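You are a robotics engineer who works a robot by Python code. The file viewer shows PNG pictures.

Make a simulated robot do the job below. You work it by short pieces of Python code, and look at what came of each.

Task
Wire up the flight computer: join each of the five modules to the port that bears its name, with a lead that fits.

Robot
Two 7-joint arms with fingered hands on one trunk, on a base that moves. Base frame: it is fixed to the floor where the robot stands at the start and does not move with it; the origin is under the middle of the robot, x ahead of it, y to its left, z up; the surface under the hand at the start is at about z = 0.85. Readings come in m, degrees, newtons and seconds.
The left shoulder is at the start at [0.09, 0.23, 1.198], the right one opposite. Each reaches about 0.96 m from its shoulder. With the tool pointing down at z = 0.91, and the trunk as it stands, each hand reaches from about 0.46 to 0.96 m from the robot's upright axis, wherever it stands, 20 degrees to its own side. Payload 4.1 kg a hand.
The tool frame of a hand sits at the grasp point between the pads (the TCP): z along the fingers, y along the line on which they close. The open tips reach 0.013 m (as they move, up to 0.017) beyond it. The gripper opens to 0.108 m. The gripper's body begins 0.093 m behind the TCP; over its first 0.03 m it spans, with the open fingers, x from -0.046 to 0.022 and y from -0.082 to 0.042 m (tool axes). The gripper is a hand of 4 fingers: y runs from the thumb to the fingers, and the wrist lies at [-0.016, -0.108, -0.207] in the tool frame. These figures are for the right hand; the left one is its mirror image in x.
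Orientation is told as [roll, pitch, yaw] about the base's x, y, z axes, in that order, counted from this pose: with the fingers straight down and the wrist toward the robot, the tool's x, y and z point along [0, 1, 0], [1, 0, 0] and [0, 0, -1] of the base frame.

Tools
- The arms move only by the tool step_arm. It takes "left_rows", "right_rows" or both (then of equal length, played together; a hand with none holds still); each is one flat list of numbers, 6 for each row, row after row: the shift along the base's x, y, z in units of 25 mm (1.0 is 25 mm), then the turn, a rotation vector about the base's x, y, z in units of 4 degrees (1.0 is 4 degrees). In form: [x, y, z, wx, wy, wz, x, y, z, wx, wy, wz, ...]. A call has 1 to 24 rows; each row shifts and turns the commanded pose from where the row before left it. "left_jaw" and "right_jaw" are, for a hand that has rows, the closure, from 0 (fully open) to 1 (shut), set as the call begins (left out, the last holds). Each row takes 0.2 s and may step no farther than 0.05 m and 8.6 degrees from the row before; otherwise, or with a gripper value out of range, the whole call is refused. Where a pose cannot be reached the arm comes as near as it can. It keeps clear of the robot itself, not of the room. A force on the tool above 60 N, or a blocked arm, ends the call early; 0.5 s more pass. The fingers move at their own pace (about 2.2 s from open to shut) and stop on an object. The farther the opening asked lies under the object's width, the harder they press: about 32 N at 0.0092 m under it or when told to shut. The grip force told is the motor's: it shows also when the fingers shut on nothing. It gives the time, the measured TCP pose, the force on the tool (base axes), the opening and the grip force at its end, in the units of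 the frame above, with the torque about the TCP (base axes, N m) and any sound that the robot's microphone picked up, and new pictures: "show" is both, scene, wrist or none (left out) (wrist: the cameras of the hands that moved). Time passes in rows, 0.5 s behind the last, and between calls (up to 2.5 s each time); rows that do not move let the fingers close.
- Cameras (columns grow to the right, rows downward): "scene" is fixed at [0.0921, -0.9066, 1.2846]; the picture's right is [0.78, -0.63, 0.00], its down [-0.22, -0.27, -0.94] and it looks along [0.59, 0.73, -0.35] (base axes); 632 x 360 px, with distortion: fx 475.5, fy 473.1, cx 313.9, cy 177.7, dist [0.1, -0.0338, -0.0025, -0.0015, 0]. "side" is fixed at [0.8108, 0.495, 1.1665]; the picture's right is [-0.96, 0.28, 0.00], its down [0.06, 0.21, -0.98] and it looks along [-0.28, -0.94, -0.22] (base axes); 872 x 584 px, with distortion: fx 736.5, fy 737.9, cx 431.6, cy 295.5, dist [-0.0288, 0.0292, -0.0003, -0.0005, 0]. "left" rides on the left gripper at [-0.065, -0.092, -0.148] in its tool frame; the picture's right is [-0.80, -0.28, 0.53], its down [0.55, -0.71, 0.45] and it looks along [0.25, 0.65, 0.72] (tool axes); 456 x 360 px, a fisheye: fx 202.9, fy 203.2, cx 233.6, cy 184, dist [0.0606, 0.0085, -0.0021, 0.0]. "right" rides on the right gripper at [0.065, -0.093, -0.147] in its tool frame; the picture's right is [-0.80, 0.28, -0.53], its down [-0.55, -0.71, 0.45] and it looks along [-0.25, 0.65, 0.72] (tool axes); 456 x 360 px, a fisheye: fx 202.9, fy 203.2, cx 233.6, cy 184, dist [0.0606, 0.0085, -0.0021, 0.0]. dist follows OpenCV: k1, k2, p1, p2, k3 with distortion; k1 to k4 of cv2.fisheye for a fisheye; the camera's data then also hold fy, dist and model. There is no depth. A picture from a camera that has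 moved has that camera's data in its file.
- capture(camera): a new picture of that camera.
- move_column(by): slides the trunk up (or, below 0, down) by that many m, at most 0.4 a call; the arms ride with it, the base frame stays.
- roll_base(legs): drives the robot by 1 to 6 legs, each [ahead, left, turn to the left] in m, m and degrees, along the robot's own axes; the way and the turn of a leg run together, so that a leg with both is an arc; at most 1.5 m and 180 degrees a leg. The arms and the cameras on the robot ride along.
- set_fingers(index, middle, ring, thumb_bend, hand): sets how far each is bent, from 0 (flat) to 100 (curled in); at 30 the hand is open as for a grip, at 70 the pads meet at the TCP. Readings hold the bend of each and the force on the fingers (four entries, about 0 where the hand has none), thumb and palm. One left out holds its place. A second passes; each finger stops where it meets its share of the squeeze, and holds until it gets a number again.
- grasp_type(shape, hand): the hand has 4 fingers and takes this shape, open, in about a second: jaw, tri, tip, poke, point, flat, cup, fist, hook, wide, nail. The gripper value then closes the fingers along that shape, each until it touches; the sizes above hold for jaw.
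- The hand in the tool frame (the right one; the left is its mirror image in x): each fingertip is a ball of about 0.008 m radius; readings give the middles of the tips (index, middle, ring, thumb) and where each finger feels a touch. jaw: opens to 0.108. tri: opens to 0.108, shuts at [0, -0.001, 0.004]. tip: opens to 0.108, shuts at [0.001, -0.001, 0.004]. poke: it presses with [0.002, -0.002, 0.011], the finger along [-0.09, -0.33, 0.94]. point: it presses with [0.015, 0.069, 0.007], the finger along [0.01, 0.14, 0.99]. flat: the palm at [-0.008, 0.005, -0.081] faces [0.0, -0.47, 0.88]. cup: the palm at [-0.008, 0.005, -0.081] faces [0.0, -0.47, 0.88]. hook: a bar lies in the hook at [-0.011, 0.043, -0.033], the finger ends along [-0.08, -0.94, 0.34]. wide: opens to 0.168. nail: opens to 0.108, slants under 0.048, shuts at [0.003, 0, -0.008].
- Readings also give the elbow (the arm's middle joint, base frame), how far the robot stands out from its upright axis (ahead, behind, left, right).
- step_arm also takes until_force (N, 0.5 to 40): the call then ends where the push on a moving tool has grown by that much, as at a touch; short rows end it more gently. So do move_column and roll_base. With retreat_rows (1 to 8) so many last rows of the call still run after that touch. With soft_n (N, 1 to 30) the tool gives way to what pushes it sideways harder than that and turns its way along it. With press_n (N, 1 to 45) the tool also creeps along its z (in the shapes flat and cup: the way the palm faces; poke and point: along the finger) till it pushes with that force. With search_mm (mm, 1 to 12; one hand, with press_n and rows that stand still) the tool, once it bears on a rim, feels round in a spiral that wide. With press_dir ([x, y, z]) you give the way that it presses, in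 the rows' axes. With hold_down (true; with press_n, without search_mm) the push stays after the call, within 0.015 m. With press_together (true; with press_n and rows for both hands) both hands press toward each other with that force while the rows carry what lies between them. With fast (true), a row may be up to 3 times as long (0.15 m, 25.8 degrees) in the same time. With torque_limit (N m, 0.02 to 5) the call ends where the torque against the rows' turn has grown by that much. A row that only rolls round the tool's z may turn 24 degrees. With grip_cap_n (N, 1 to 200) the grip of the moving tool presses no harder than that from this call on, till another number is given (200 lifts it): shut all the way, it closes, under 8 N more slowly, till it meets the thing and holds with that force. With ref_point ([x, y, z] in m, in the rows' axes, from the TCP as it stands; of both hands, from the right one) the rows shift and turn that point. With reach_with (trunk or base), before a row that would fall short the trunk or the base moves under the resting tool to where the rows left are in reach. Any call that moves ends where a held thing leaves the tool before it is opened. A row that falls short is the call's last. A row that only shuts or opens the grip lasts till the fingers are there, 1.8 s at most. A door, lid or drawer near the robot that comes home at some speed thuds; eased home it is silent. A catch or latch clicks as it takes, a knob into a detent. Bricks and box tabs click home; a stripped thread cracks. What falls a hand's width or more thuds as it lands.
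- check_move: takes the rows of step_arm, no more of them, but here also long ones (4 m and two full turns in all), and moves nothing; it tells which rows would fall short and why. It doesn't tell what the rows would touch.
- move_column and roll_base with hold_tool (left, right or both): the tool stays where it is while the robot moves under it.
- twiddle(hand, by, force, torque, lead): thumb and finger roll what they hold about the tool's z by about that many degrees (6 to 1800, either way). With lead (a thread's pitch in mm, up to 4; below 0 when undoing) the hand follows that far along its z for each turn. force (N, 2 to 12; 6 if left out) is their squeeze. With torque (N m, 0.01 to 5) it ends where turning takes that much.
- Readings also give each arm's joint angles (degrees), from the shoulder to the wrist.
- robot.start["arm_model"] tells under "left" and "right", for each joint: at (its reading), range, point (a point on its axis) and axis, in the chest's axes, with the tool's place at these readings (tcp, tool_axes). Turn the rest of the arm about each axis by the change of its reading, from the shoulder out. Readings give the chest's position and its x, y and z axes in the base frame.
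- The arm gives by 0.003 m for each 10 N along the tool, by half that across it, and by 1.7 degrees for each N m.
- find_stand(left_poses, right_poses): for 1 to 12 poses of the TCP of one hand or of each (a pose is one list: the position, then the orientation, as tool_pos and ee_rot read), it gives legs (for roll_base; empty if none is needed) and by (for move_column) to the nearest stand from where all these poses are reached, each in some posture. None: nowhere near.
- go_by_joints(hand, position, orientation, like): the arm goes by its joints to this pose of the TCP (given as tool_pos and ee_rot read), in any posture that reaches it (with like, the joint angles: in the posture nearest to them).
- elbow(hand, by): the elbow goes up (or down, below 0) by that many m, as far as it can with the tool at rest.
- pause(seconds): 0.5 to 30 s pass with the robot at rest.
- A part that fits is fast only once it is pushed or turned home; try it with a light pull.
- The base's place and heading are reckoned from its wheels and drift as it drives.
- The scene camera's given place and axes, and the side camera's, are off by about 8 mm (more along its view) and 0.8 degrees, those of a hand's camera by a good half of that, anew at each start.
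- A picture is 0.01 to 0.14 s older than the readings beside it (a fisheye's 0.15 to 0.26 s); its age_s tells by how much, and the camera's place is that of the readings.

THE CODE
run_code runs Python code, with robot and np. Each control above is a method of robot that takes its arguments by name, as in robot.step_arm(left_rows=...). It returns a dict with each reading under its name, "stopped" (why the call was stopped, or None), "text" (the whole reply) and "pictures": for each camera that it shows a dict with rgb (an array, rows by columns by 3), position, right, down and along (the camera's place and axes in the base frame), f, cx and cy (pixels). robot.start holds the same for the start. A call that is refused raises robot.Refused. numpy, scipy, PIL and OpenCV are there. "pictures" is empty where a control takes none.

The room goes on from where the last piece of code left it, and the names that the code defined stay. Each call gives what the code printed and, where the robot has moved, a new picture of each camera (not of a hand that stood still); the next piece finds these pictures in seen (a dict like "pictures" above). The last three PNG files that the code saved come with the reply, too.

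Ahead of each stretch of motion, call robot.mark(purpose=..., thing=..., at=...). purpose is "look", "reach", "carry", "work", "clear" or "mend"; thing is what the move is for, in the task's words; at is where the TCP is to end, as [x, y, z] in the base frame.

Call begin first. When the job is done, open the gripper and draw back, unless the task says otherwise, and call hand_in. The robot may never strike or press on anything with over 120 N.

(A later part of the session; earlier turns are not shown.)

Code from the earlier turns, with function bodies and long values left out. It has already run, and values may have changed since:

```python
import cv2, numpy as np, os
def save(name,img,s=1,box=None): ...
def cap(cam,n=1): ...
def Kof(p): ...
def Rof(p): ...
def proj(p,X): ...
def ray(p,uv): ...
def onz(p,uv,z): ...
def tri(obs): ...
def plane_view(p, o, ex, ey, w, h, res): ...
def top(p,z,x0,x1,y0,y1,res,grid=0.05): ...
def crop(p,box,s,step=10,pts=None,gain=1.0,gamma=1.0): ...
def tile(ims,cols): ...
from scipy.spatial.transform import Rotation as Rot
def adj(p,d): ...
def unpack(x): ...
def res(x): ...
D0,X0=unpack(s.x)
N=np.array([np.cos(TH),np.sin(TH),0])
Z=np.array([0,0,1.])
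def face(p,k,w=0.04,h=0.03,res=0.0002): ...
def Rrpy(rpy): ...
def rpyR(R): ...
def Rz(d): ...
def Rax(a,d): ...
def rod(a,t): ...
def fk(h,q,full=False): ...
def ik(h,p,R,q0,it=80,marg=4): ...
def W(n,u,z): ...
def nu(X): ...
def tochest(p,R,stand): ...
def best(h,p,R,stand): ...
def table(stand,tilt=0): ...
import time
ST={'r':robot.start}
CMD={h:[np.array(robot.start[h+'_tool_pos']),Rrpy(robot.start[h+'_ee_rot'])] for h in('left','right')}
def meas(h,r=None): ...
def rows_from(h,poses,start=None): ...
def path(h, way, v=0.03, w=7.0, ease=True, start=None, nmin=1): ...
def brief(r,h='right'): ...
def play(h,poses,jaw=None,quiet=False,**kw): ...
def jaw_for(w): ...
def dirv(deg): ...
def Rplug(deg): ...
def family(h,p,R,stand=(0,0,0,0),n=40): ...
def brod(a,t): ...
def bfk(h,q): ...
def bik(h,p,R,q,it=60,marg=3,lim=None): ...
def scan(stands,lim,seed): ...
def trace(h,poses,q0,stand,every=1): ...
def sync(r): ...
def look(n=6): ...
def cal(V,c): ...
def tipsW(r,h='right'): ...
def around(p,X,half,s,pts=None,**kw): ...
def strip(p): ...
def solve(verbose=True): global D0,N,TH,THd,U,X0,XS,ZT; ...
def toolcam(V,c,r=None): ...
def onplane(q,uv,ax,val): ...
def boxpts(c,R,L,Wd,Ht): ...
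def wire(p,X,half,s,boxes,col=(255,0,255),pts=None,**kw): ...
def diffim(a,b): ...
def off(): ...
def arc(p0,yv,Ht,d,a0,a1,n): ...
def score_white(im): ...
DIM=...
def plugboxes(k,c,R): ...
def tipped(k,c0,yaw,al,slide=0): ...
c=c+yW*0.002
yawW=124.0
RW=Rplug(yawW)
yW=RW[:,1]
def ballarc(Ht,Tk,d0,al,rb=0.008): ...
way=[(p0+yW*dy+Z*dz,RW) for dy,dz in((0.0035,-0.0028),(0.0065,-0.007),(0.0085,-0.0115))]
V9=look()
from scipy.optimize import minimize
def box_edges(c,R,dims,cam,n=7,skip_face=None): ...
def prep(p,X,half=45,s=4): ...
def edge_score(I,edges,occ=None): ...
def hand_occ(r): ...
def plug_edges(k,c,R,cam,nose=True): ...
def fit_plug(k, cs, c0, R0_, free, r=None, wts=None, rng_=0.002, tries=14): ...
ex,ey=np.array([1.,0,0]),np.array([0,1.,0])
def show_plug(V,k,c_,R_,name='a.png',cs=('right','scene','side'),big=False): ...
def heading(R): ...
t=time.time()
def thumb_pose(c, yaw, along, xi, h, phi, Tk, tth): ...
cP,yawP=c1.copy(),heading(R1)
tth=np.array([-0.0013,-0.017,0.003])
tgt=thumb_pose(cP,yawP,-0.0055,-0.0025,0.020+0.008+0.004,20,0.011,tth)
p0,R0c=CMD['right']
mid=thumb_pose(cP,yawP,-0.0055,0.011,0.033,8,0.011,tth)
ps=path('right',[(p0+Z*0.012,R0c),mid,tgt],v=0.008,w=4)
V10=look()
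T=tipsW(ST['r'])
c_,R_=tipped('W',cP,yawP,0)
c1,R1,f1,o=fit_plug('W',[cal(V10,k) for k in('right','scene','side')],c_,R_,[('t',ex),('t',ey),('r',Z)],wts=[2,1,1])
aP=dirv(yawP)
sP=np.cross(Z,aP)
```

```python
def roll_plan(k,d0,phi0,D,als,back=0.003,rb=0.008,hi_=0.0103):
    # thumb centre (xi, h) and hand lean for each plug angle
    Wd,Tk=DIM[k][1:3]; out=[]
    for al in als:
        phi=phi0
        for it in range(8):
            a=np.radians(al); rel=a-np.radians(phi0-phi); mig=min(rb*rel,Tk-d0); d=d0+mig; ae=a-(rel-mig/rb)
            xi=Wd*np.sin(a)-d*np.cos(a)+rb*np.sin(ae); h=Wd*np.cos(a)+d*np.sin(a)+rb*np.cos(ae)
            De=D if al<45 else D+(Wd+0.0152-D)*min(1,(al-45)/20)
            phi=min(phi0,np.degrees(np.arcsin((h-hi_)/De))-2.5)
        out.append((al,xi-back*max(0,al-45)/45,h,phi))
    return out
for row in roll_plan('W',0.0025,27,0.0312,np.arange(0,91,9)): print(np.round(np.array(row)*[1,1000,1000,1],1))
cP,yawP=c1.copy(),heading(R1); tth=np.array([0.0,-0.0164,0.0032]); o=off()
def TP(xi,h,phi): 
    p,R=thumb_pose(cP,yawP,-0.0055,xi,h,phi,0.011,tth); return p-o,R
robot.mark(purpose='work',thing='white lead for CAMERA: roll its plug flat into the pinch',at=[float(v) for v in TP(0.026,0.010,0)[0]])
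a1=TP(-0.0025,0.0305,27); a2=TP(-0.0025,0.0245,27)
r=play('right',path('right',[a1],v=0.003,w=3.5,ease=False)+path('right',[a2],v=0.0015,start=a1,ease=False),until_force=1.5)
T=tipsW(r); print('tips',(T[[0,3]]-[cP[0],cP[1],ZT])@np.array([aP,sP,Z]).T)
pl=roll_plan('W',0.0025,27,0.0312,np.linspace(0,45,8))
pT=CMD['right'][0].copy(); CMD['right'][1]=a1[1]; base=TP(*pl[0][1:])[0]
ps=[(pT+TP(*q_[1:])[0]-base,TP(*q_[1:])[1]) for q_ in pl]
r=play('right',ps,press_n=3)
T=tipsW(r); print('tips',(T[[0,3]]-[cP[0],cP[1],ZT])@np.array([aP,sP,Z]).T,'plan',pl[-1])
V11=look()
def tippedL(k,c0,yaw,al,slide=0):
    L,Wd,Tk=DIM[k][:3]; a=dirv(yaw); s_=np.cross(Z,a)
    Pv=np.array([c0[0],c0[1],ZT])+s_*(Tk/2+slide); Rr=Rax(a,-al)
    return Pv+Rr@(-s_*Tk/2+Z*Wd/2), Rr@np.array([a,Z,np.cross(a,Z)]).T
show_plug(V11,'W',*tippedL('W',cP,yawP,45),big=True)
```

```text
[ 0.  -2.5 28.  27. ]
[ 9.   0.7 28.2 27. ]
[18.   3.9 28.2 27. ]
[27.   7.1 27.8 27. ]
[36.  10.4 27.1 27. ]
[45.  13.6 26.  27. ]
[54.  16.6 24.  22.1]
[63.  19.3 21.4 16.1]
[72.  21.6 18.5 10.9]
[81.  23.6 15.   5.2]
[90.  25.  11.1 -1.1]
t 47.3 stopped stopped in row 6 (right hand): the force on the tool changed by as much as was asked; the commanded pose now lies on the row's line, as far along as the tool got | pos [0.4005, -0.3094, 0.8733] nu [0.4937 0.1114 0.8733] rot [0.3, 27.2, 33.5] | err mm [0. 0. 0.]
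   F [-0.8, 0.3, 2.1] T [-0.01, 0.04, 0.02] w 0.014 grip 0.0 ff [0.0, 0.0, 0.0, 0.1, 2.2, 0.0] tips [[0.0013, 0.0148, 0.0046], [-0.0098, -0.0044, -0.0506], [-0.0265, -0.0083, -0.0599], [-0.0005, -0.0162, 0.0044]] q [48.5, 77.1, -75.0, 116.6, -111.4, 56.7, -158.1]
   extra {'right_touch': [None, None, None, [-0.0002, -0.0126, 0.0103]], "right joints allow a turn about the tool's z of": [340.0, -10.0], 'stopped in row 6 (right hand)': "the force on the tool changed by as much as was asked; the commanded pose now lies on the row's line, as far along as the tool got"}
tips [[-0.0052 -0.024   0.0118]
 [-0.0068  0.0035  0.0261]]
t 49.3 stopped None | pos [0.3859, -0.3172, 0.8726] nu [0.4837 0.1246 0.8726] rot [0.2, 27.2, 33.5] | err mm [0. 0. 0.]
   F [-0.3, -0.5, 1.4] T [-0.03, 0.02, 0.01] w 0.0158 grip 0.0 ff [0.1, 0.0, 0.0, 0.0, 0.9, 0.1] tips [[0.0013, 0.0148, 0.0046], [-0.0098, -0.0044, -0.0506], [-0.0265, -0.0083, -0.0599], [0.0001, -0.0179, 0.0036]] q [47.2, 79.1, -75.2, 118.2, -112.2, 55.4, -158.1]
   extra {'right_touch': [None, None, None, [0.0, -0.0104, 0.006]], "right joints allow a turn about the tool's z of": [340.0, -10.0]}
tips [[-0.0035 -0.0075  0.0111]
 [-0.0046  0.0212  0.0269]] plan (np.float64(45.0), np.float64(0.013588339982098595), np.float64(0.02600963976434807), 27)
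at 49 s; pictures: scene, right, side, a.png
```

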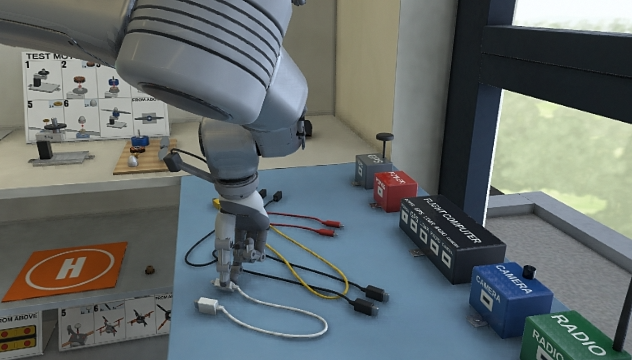

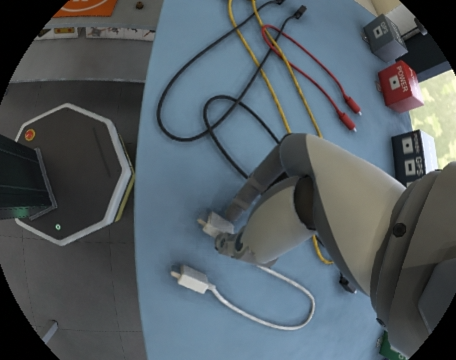

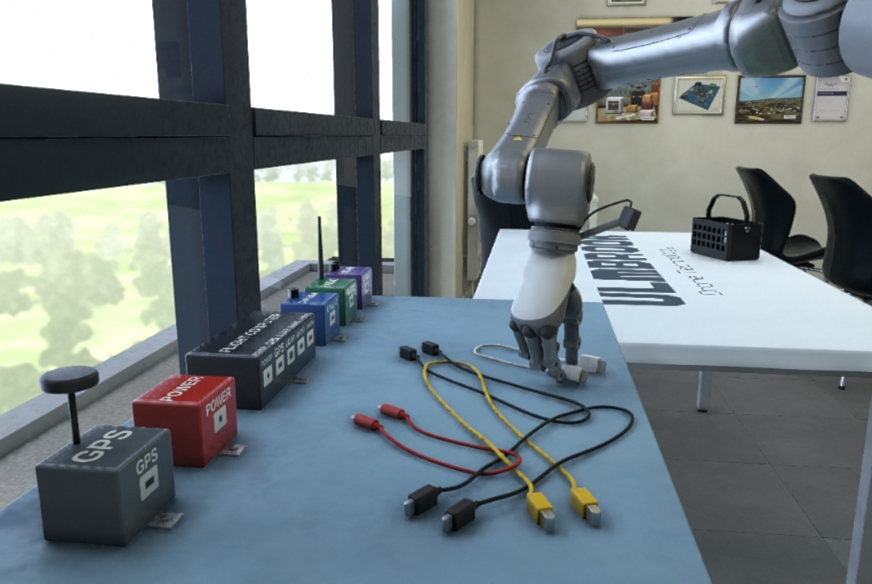

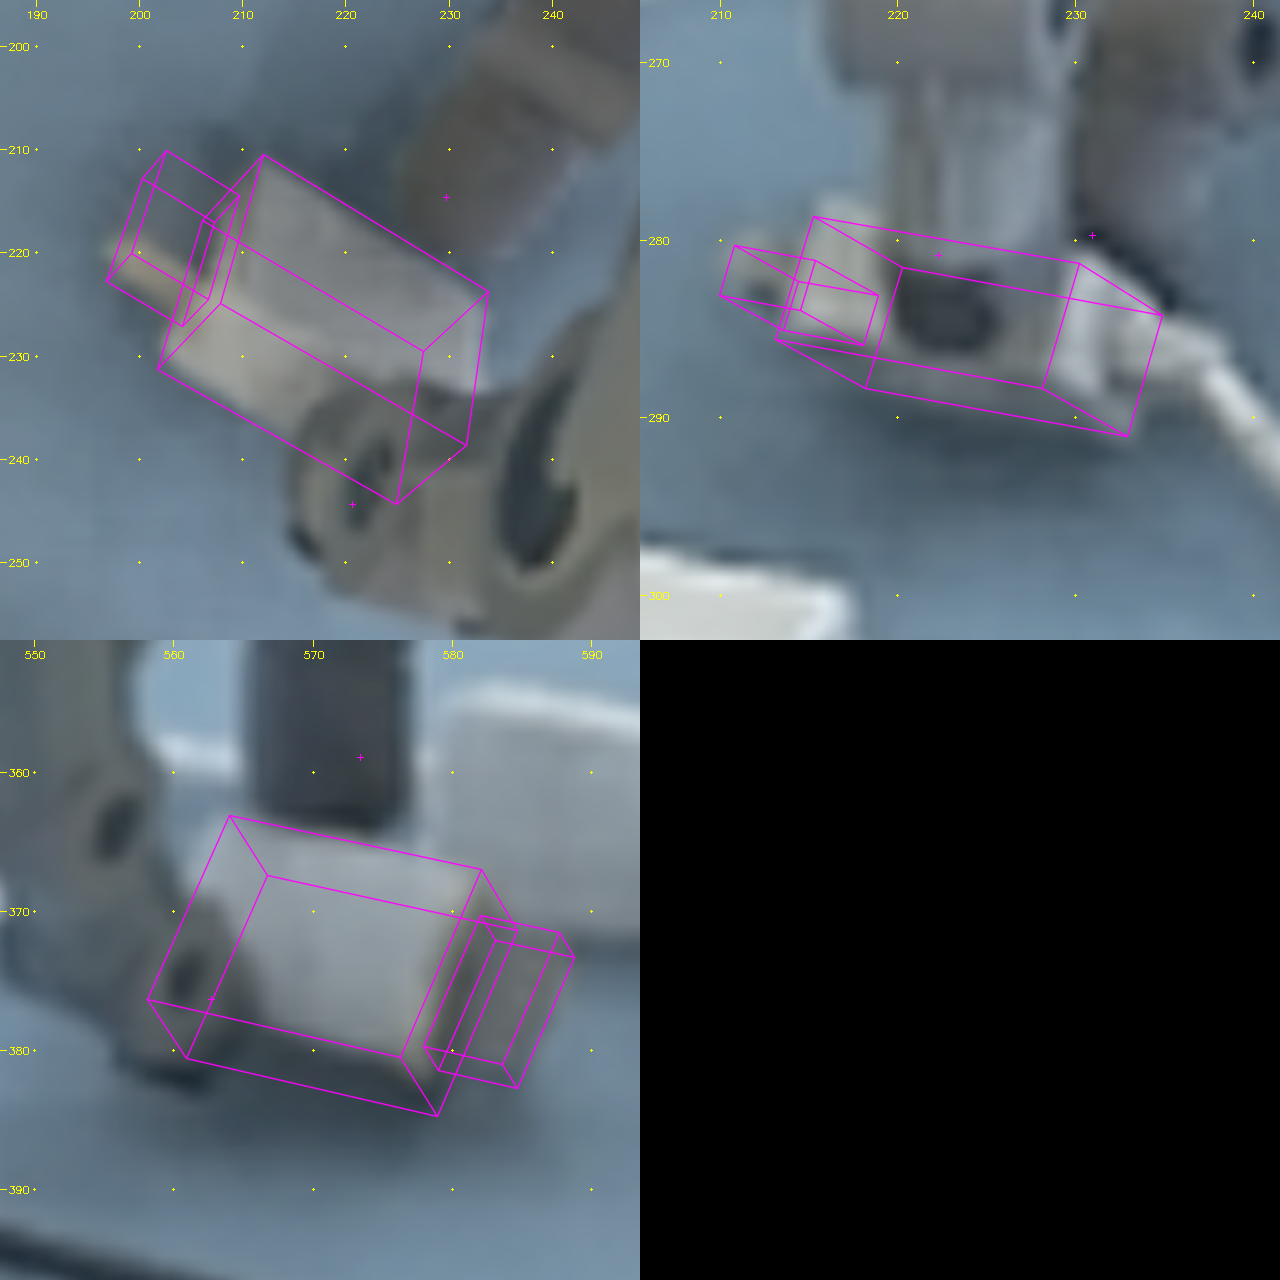

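```python
def fit_roll(V,k,cP,yawP,al,slide=0,cs=('right','scene','side')):
    c_,R_=tippedL(k,cP,yawP,al,slide); a=dirv(yawP)
    c1,R1,f1,o=fit_plug(k,[cal(V,n_) for n_ in cs],c_,R_,[('t',ex),('t',ey),('t',Z*0.5),('r',Z),('r',a)],r=V['r'],wts=[2,1,1][:len(cs)],rng_=0.003)
    s_=np.cross(Z,R1[:,0]); s_/=np.linalg.norm(s_)
    print('centre',c1,'h',c1[2]-ZT,'yaw %.1f'%heading(R1),'alpha %.1f'%np.degrees(np.arctan2(R1[:,1]@s_,R1[2,1])),f1,o)
    T=tipsW(V['r']); print('tips in plug frame (nose, wide, thin) mm',np.round((T[[0,3]]-c1)@R1*1000,1).tolist())
    return c1,R1
c1,R1=fit_roll(V11,'W',cP,yawP,38,0.001); show_plug(V11,'W',c1,R1,big=True)
```

```text
centre [ 0.379  -0.3156  0.8622] h 0.011541178951384734 yaw 123.0 alpha 40.1 -5.773823288901522 [[-0.3, 0.2, 0.5, -0.3, -0.7], [-0.1, -0.0, 0.7, -0.0, -0.1], [-0.1, 0.0, 0.5, -0.1, -0.2]]
tips in plug frame (nose, wide, thin) mm [[-3.6, -10.6, 11.9], [-5.1, 19.9, 0.2]]
at 49 s; pictures: a.png
```

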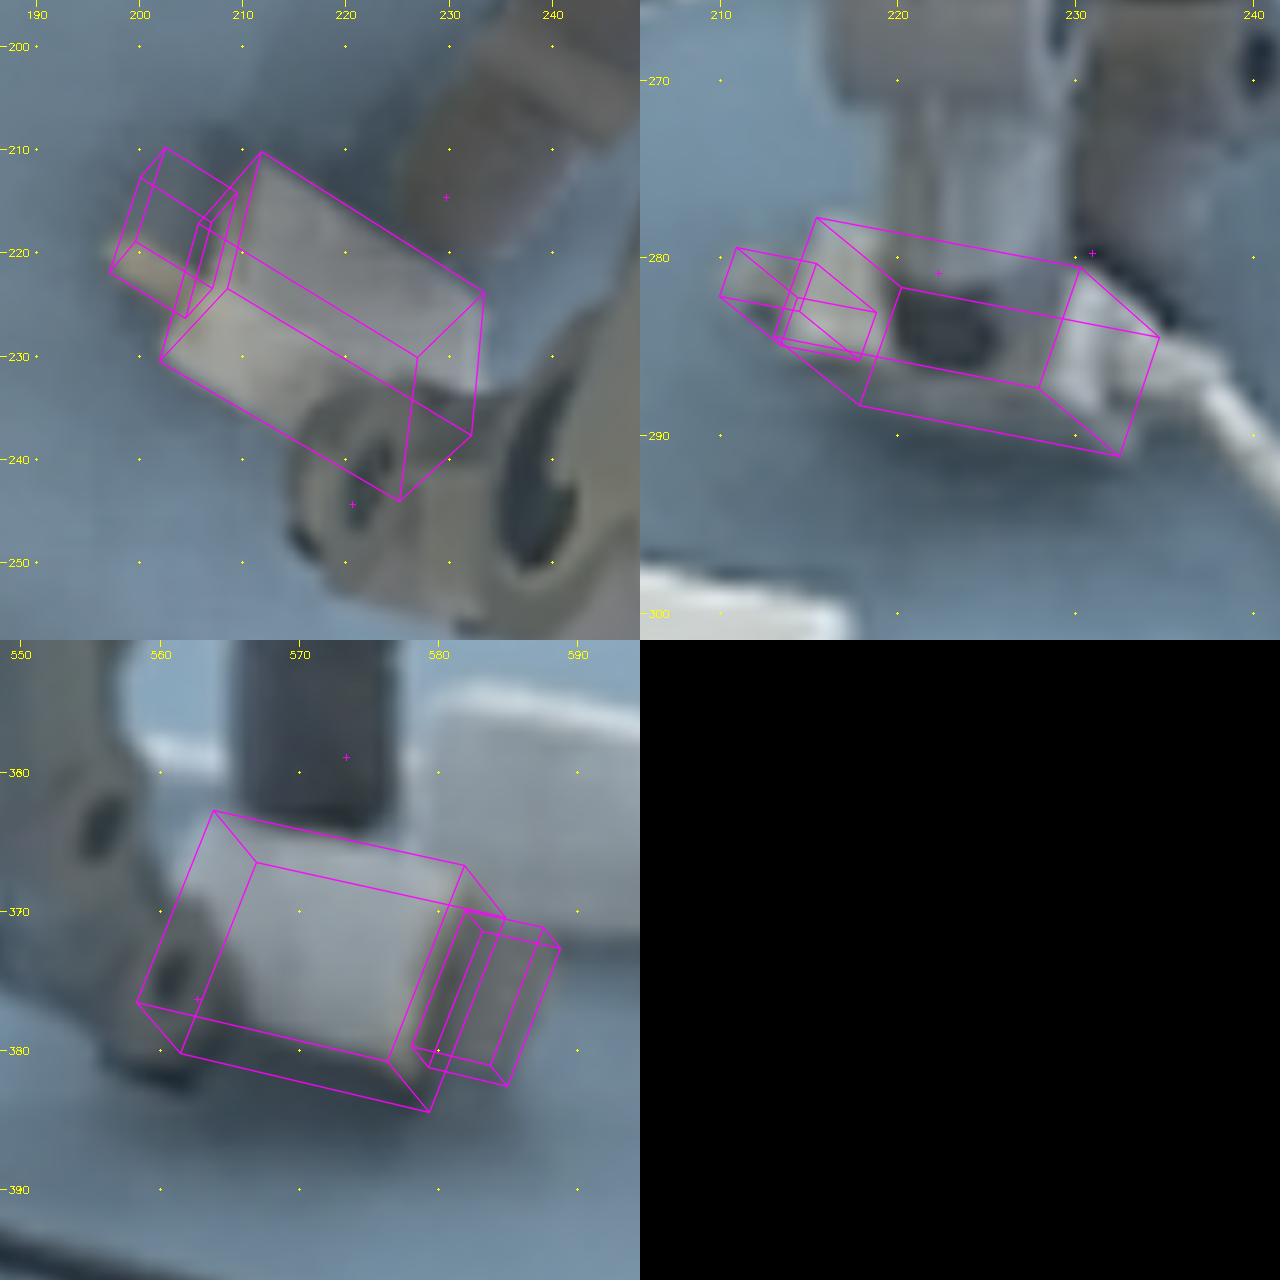

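```python
pl=roll_plan('W',0.0003,27,0.0342,[40,47,54,61,68,75,82,90],back=0.003)
for row in pl: print(np.round(np.array(row)*[1,1000,1000,1],1))
yawP=123.3; aP=dirv(yawP); sP=np.cross(Z,aP)
Pv=c1-R1[:,1]*0.010-R1[:,2]*0.0055; print('pivot',Pv,(Pv-cP)@sP)
cQ=Pv-sP*0.0055; tth=np.array([0.0,-0.018,0.0033])
TP2=lambda xi,h,phi: thumb_pose(cQ,yawP,-0.005,xi,h,phi,0.011,tth)
d=CMD['right'][0]-TP2(*pl[0][1:])[0]; print('now minus plan',d@np.array([aP,sP,Z]).T)
d=aP*(d@aP)+sP*(d@sP)*0.5+Z*min(0.0,d[2]*0.5)
ps=[(TP2(*q_[1:])[0]+d,TP2(*q_[1:])[1]) for q_ in pl[1:]]
r=play('right',ps,jaw=jaw_for(0.0187),until_force=10)
V12=look()
c1,R1=fit_roll(V12,'W',cQ,yawP,85,-0.002); show_plug(V12,'W',c1,R1,big=True)
```

```text
[40.  14.  24.8 22.7]
[47.  16.3 23.4 19.9]
[54.  18.3 21.6 16.6]
[61.  20.1 19.6 12.8]
[68.  21.7 17.2  8.8]
[75.  23.1 14.6  4.6]
[82.  24.2 11.8 -0.1]
[90.  25.   8.3 -5.8]
pivot [ 0.3809 -0.3144  0.851 ] 0.006215124752408546
now minus plan [-0.0001  0.0013  0.001 ]
t 51.2 stopped None | pos [0.377, -0.3241, 0.8645] nu [0.4786 0.1346 0.8645] rot [0.3, -5.8, 33.4] | err mm [ 0.1 -1.   0.4]
   F [-0.9, -0.9, 4.2] T [-0.05, 0.06, 0.02] w 0.0192 grip 0.1 ff [1.0, 0.0, 0.0, 0.0, 4.7, 0.0] tips [[0.0004, 0.0181, 0.0046], [-0.0098, -0.0044, -0.0506], [-0.0265, -0.0083, -0.0599], [0.0001, -0.0179, 0.0036]] q [19.6, 90.7, -59.4, 128.4, -152.8, 20.3, -132.5]
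   extra {'right_touch': [[0.0006, 0.0114, 0.0042], None, None, [0.0032, -0.0176, 0.0107]], "right joints allow a turn about the tool's z of": [50.0, -10.0]}
centre [ 0.3764 -0.3196  0.8572] h 0.006531314423133483 yaw 124.8 alpha 94.3 -6.025086252602416 [[1.8, -1.0, 0.4, 0.5, -3.1], [2.0, -0.4, -0.9, 1.0, -2.1], [2.0, -0.4, -0.4, 1.2, -1.9]]
tips in plug frame (nose, wide, thin) mm [[-4.1, -16.7, 3.3], [-3.6, 19.3, 3.4]]
at 53 s; pictures: scene, right, side, a.png
```

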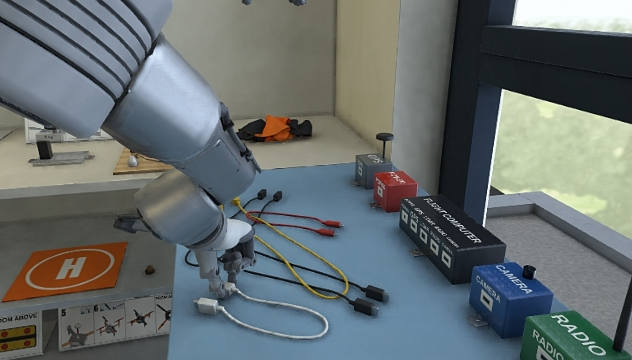

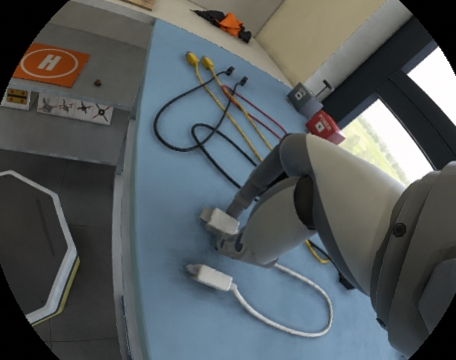

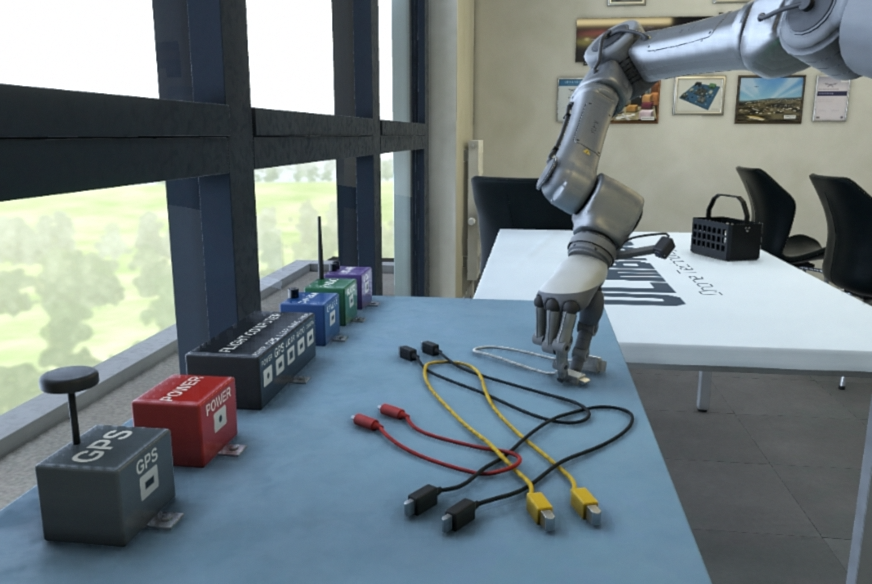

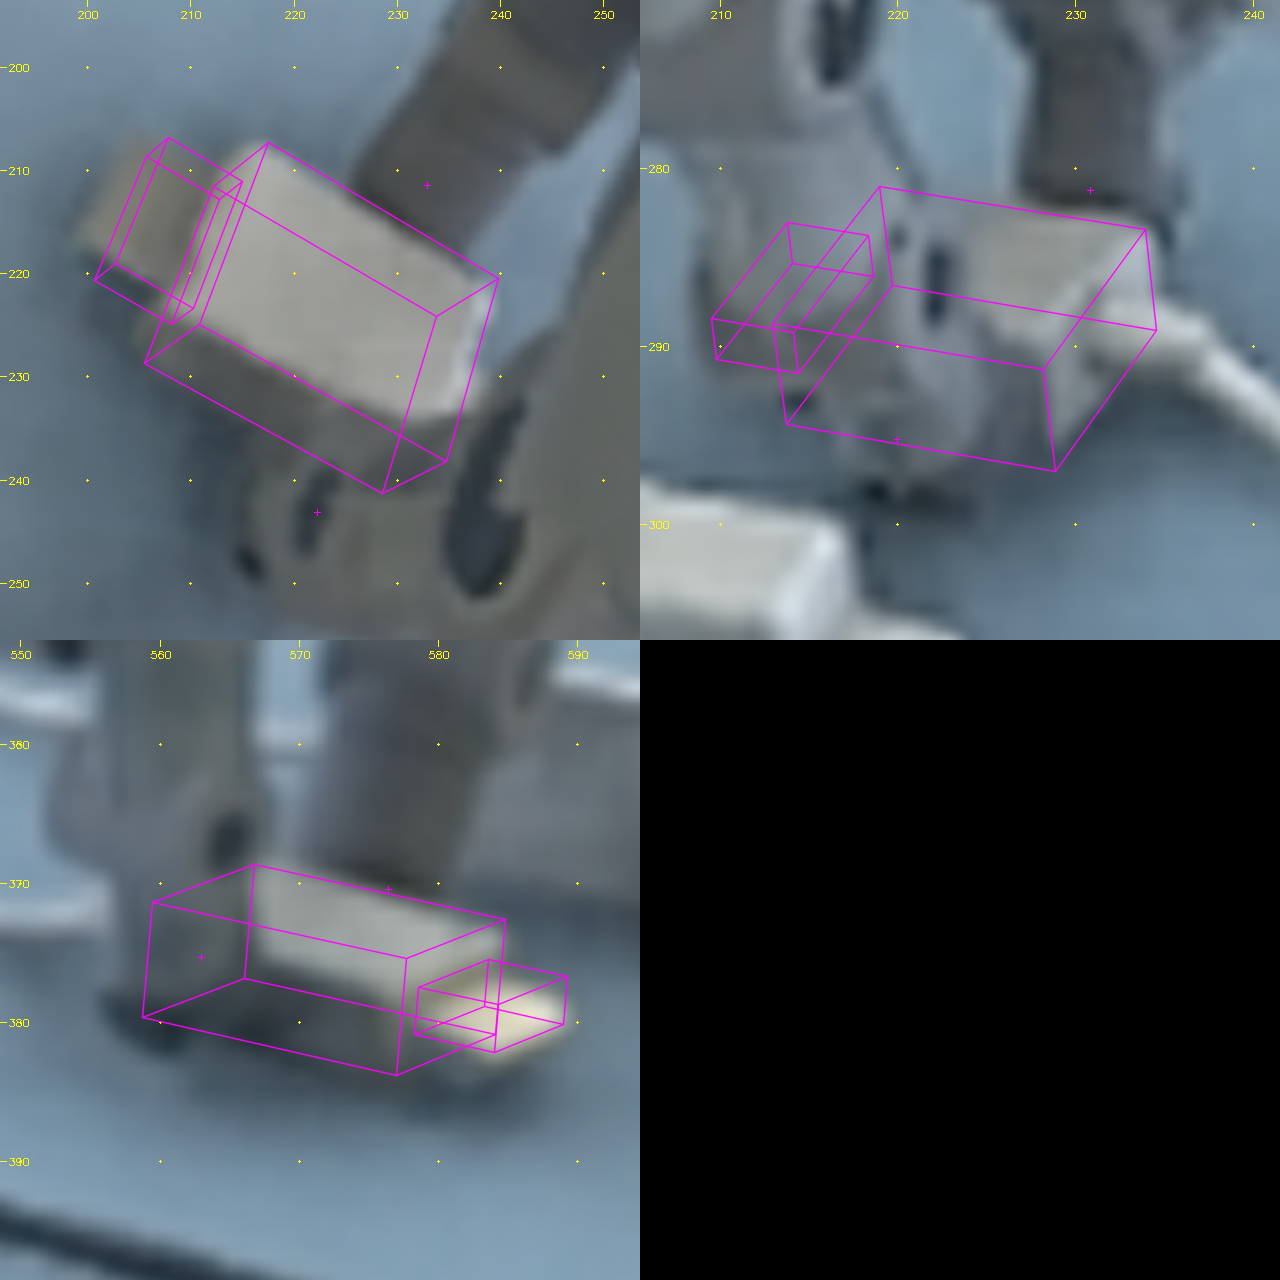

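```python
ims=[]; T=tipsW(ST['r'])
for al in (74,82,90):
    c_,R_=tippedL('W',cQ,yawP,al,-0.004); a=dirv(yawP)
    c1,R1,f1,o=fit_plug('W',[cal(V12,n_) for n_ in('right','scene','side')],c_,R_,[('t',ex),('t',ey),('r',Z)],r=V12['r'],wts=[2,1,1],rng_=0.003)
    print(al,c1,heading(R1),f1,np.round((T[[0,3]]-c1)@R1*1000,1).tolist())
    ims+=[wire(cal(V12,k),c1,h_,sc,plugboxes('W',c1,R1),gamma=0.8,step=0) for k,h_,sc in(('right',27,8),('scene',18,12),('side',18,12))]
save('a.png',tile(ims,3))
save('b.png',tile([around(cal(V12,k),c1,h_,sc,gamma=0.7,pts=T[[0,3]]) for k,h_,sc in(('right',27,8),('scene',18,12),('side',18,12))],3))
```

```text
74 [ 0.3768 -0.3198  0.8587] 127.5157807433272 -5.147932406333277 [[-4.4, -14.5, 7.3], [-2.2, 19.2, -5.1]]
82 [ 0.3768 -0.3195  0.8575] 123.74682182772914 -5.353728963584692 [[-3.6, -15.3, 6.4], [-3.7, 19.9, -1.2]]
90 [ 0.377  -0.3194  0.8562] 122.73694400251986 -5.90079661058714 [[-3.3, -15.9, 5.6], [-4.0, 20.0, 2.9]]
at 53 s; pictures: a.png, b.png
```

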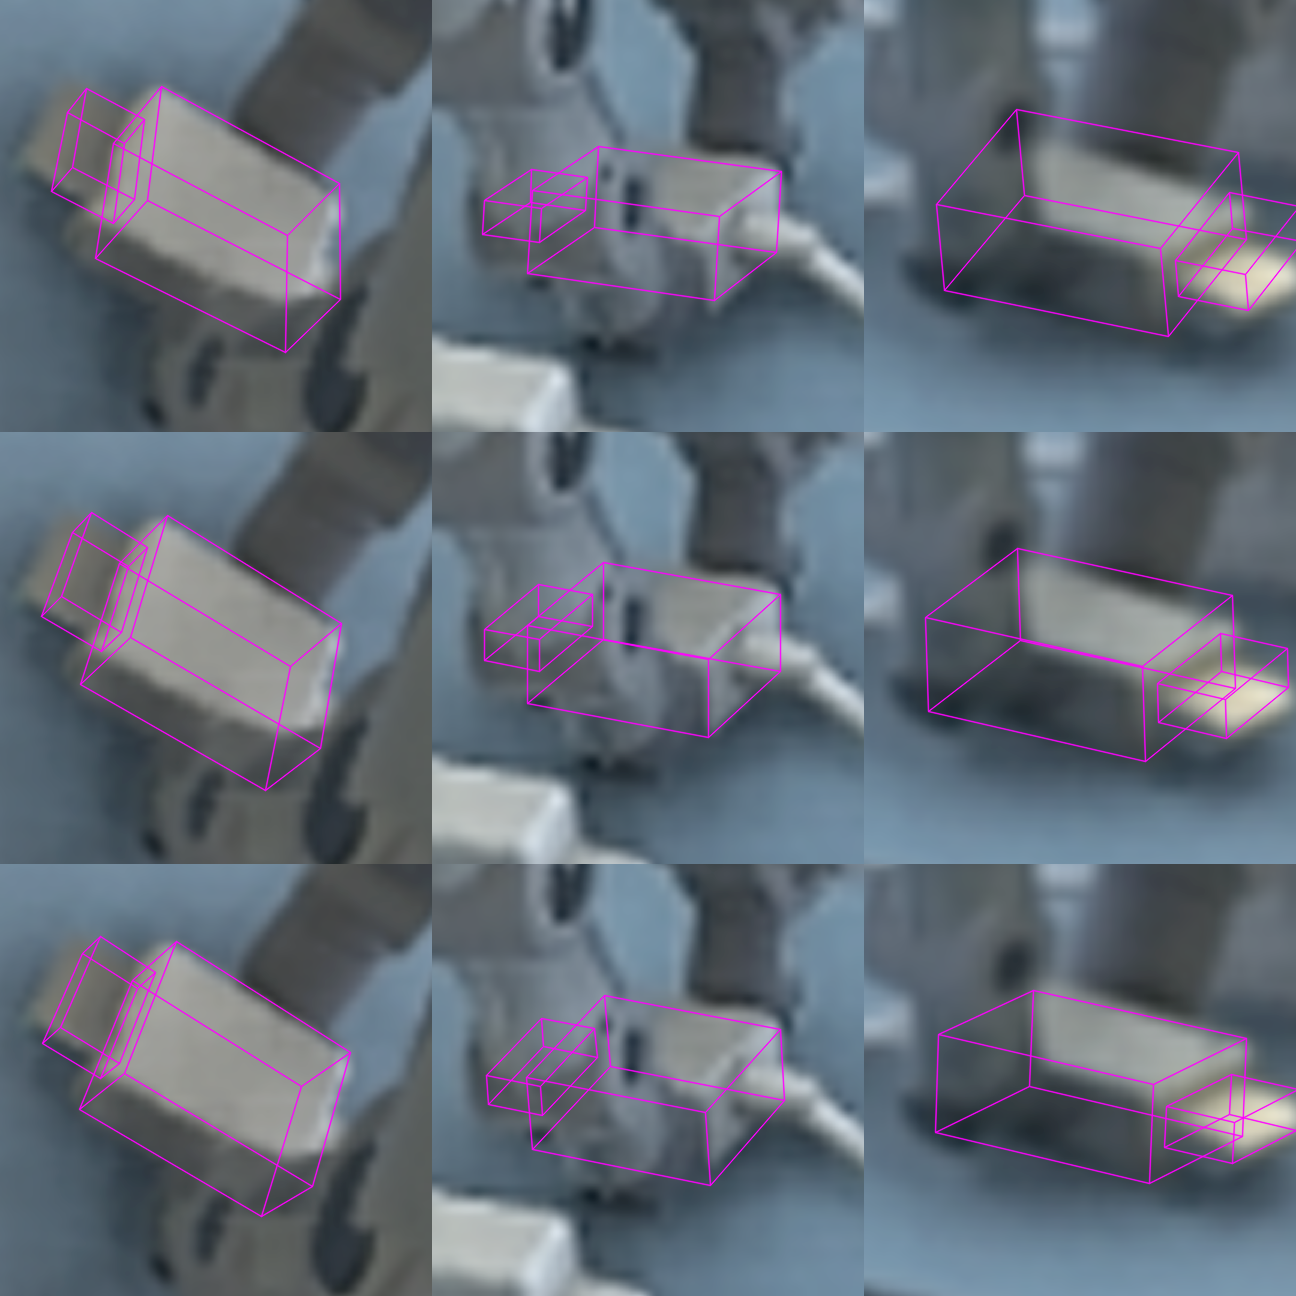

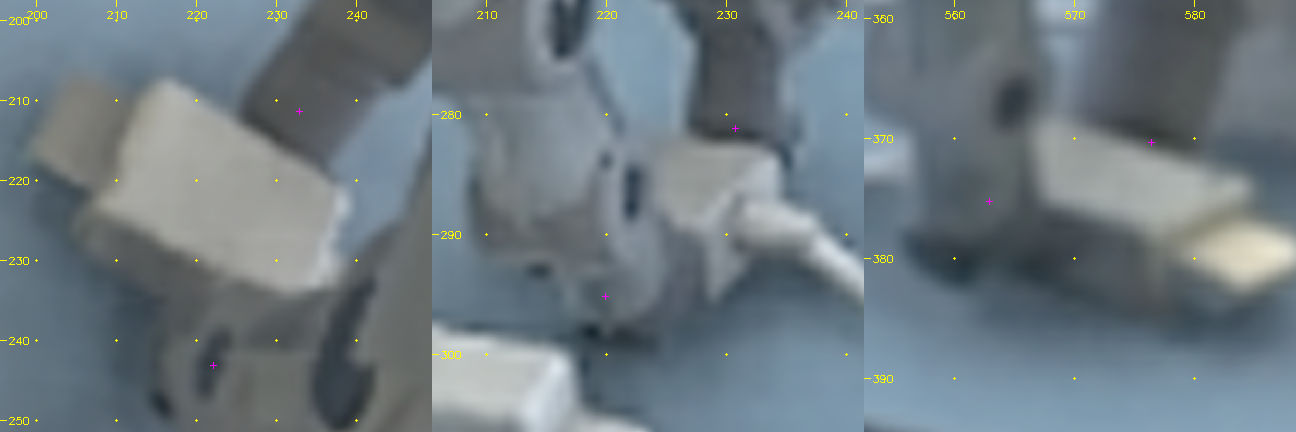

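```python
p0,R0c=CMD['right']
robot.mark(purpose='carry',thing='white lead to the CAMERA module',at=[float(v) for v in X0['mCAM']-N*0.018])
r=play('right',[(p0+Z*0.0004,R0c)]*4,jaw=1.0,grip_cap_n=25)
print(r.get('right_touch'))
if r['right_finger_force']>3 and r['right_width']>0.012:
    Rl=Rplug(yawP-8)
    r=play('right',path('right',[(p0+Z*0.012,R0c),(p0+Z*0.04+np.array([0.012,-0.008,0]),Rl)],v=0.009))
V13=look(); p,R=meas('right'); T=tipsW(ST['r'])
save('a.png',tile([around(cal(V13,k),p+R@np.array([0.006,0,0.007]),h_,sc,gamma=0.8,pts=T[[0,3]]) for k,h_,sc in(('right',36,9),('scene',27,12),('side',27,12))],2))
```

```text
t 54.5 stopped None | pos [0.3775, -0.3236, 0.8642] nu [0.4788 0.134  0.8642] rot [0.3, -5.6, 33.3] | err mm [ 0.6 -0.5 -0.3]
   F [0.1, 0.3, 1.3] T [0.0, 0.01, 0.01] w 0.0158 grip 24.8 ff [22.9, 0.0, 0.1, 0.1, 23.3, 0.1] tips [[0.0013, 0.0156, 0.0048], [-0.0084, -0.0032, -0.0628], [-0.0272, -0.0042, -0.0708], [-0.0003, -0.0153, 0.0017]] q [17.3, 90.4, -56.6, 128.1, -150.6, 20.5, -135.1]
   extra {'left_mean force': [0.03, -0.17, -0.12], 'right_mean force': [-0.32, -0.69, 1.12], 'right_touch': [[0.0015, 0.0109, 0.004], None, None, [-0.0001, -0.0093, 0.0022]], "right joints allow a turn about the tool's z of": [50.0, -10.0]}
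[[0.0015, 0.0109, 0.004], None, None, [-0.0001, -0.0093, 0.0022]]
t 56.6 stopped None | pos [0.3895, -0.3311, 0.9031] nu [0.4929 0.1357 0.9031] rot [0.0, 0.1, 25.4] | err mm [ 0.6 -0.  -1. ]
   F [0.3, 0.6, 0.9] T [0.01, 0.0, -0.04] w 0.0153 grip 25.2 ff [23.2, 0.0, 0.0, 0.1, 23.0, 0.1] tips [[0.0013, 0.0156, 0.0048], [-0.0084, -0.0032, -0.0628], [-0.0272, -0.0042, -0.0708], [-0.0003, -0.0153, 0.0017]] q [23.6, 93.4, -55.8, 131.3, -139.4, 31.5, -133.9]
   extra {'right_touch': [[0.0013, 0.0115, 0.004], None, None, [0.0004, -0.0101, 0.0029]], "right joints allow a turn about the tool's z of": [340.0, -10.0]}
at 57 s; pictures: scene, right, side, a.png
```

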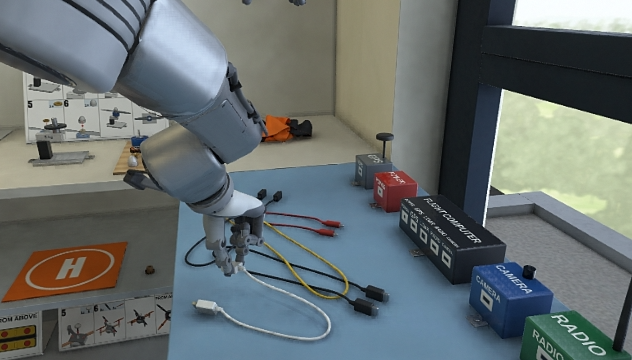

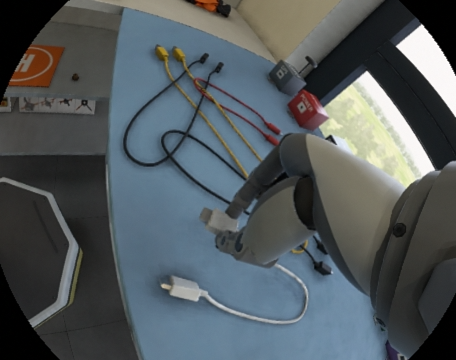

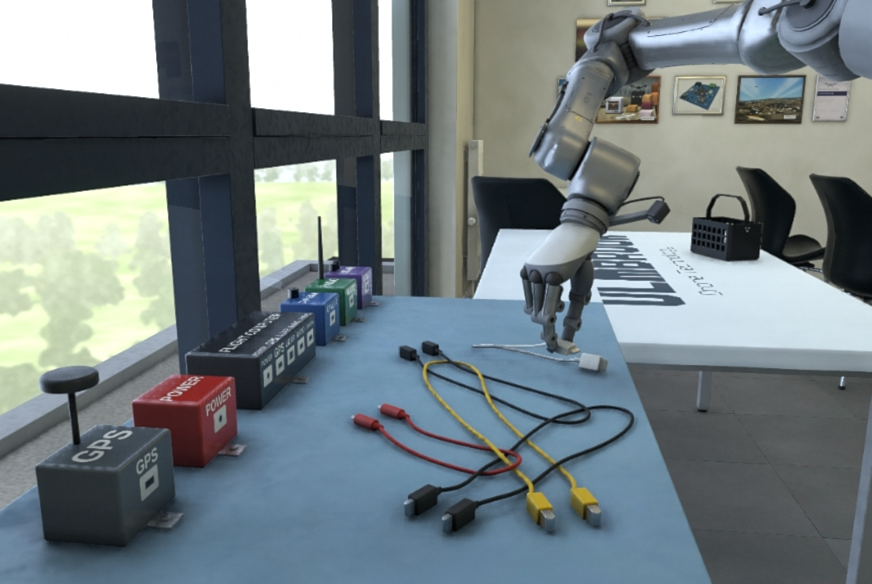

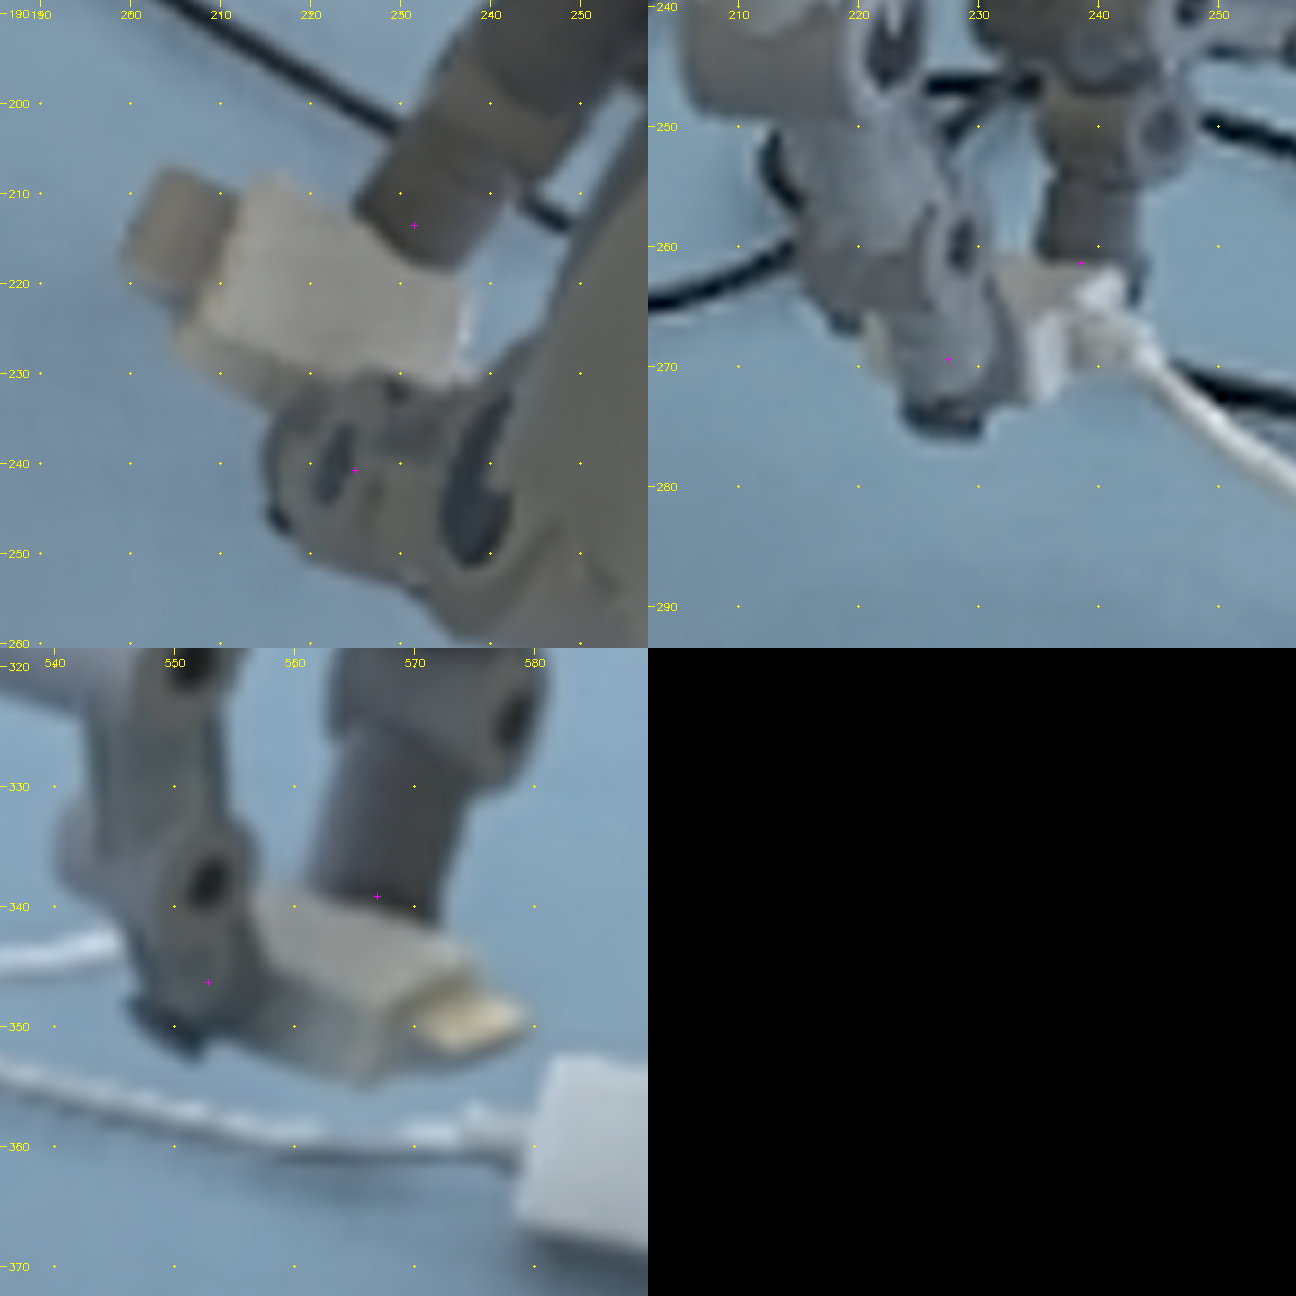

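```python
def fit_held(V,k,ct,Rt,cs=('right','scene','side'),wts=(2,1,1),rng_=0.002,show=True,big=True):
    # ct,Rt: first guess in the tool frame; plug frame x nose, y wide, z thin
    p,R=meas('right',V['r'])
    free=[('t',R[:,0]),('t',R[:,1]),('t',R[:,2]),('r',R[:,0]),('r',R[:,1]),('r',R[:,2])]
    c1,R1,f1,o=fit_plug(k,[cal(V,n_) for n_ in cs],p+R@ct,R@Rt,free,r=V['r'],wts=list(wts),rng_=rng_)
    ct,Rt=R.T@(c1-p),R.T@R1
    print('in tool: centre',np.round(ct*1000,1),'rot xyz',np.round(Rot.from_matrix(Rt).as_euler('xyz',degrees=True),1),'tip',np.round((ct+Rt[:,0]*(DIM[k][0]/2+DIM[k][3]))*1000,1),'score %.2f'%f1,o)
    if show: show_plug(V,k,c1,R1,big=big,cs=cs)
    return ct,Rt
ct,Rt=fit_held(V13,'W',np.array([0.005,0.0005,0.0065]),Rot.from_euler('xyz',[4,-6,0],degrees=True).as_matrix())
```

```text
in tool: centre [5.7 1.1 7.4] rot xyz [ 2.3 -7.2  2.1] tip [26.5  1.8 10. ] score -5.70 [[0.7, 0.6, 0.9, -0.6, -0.4, 0.6], [0.6, 0.8, 1.0, 0.1, -0.0, 0.1], [0.1, 0.3, 0.7, -0.4, -0.1, -0.0]]
at 57 s; pictures: a.png
```

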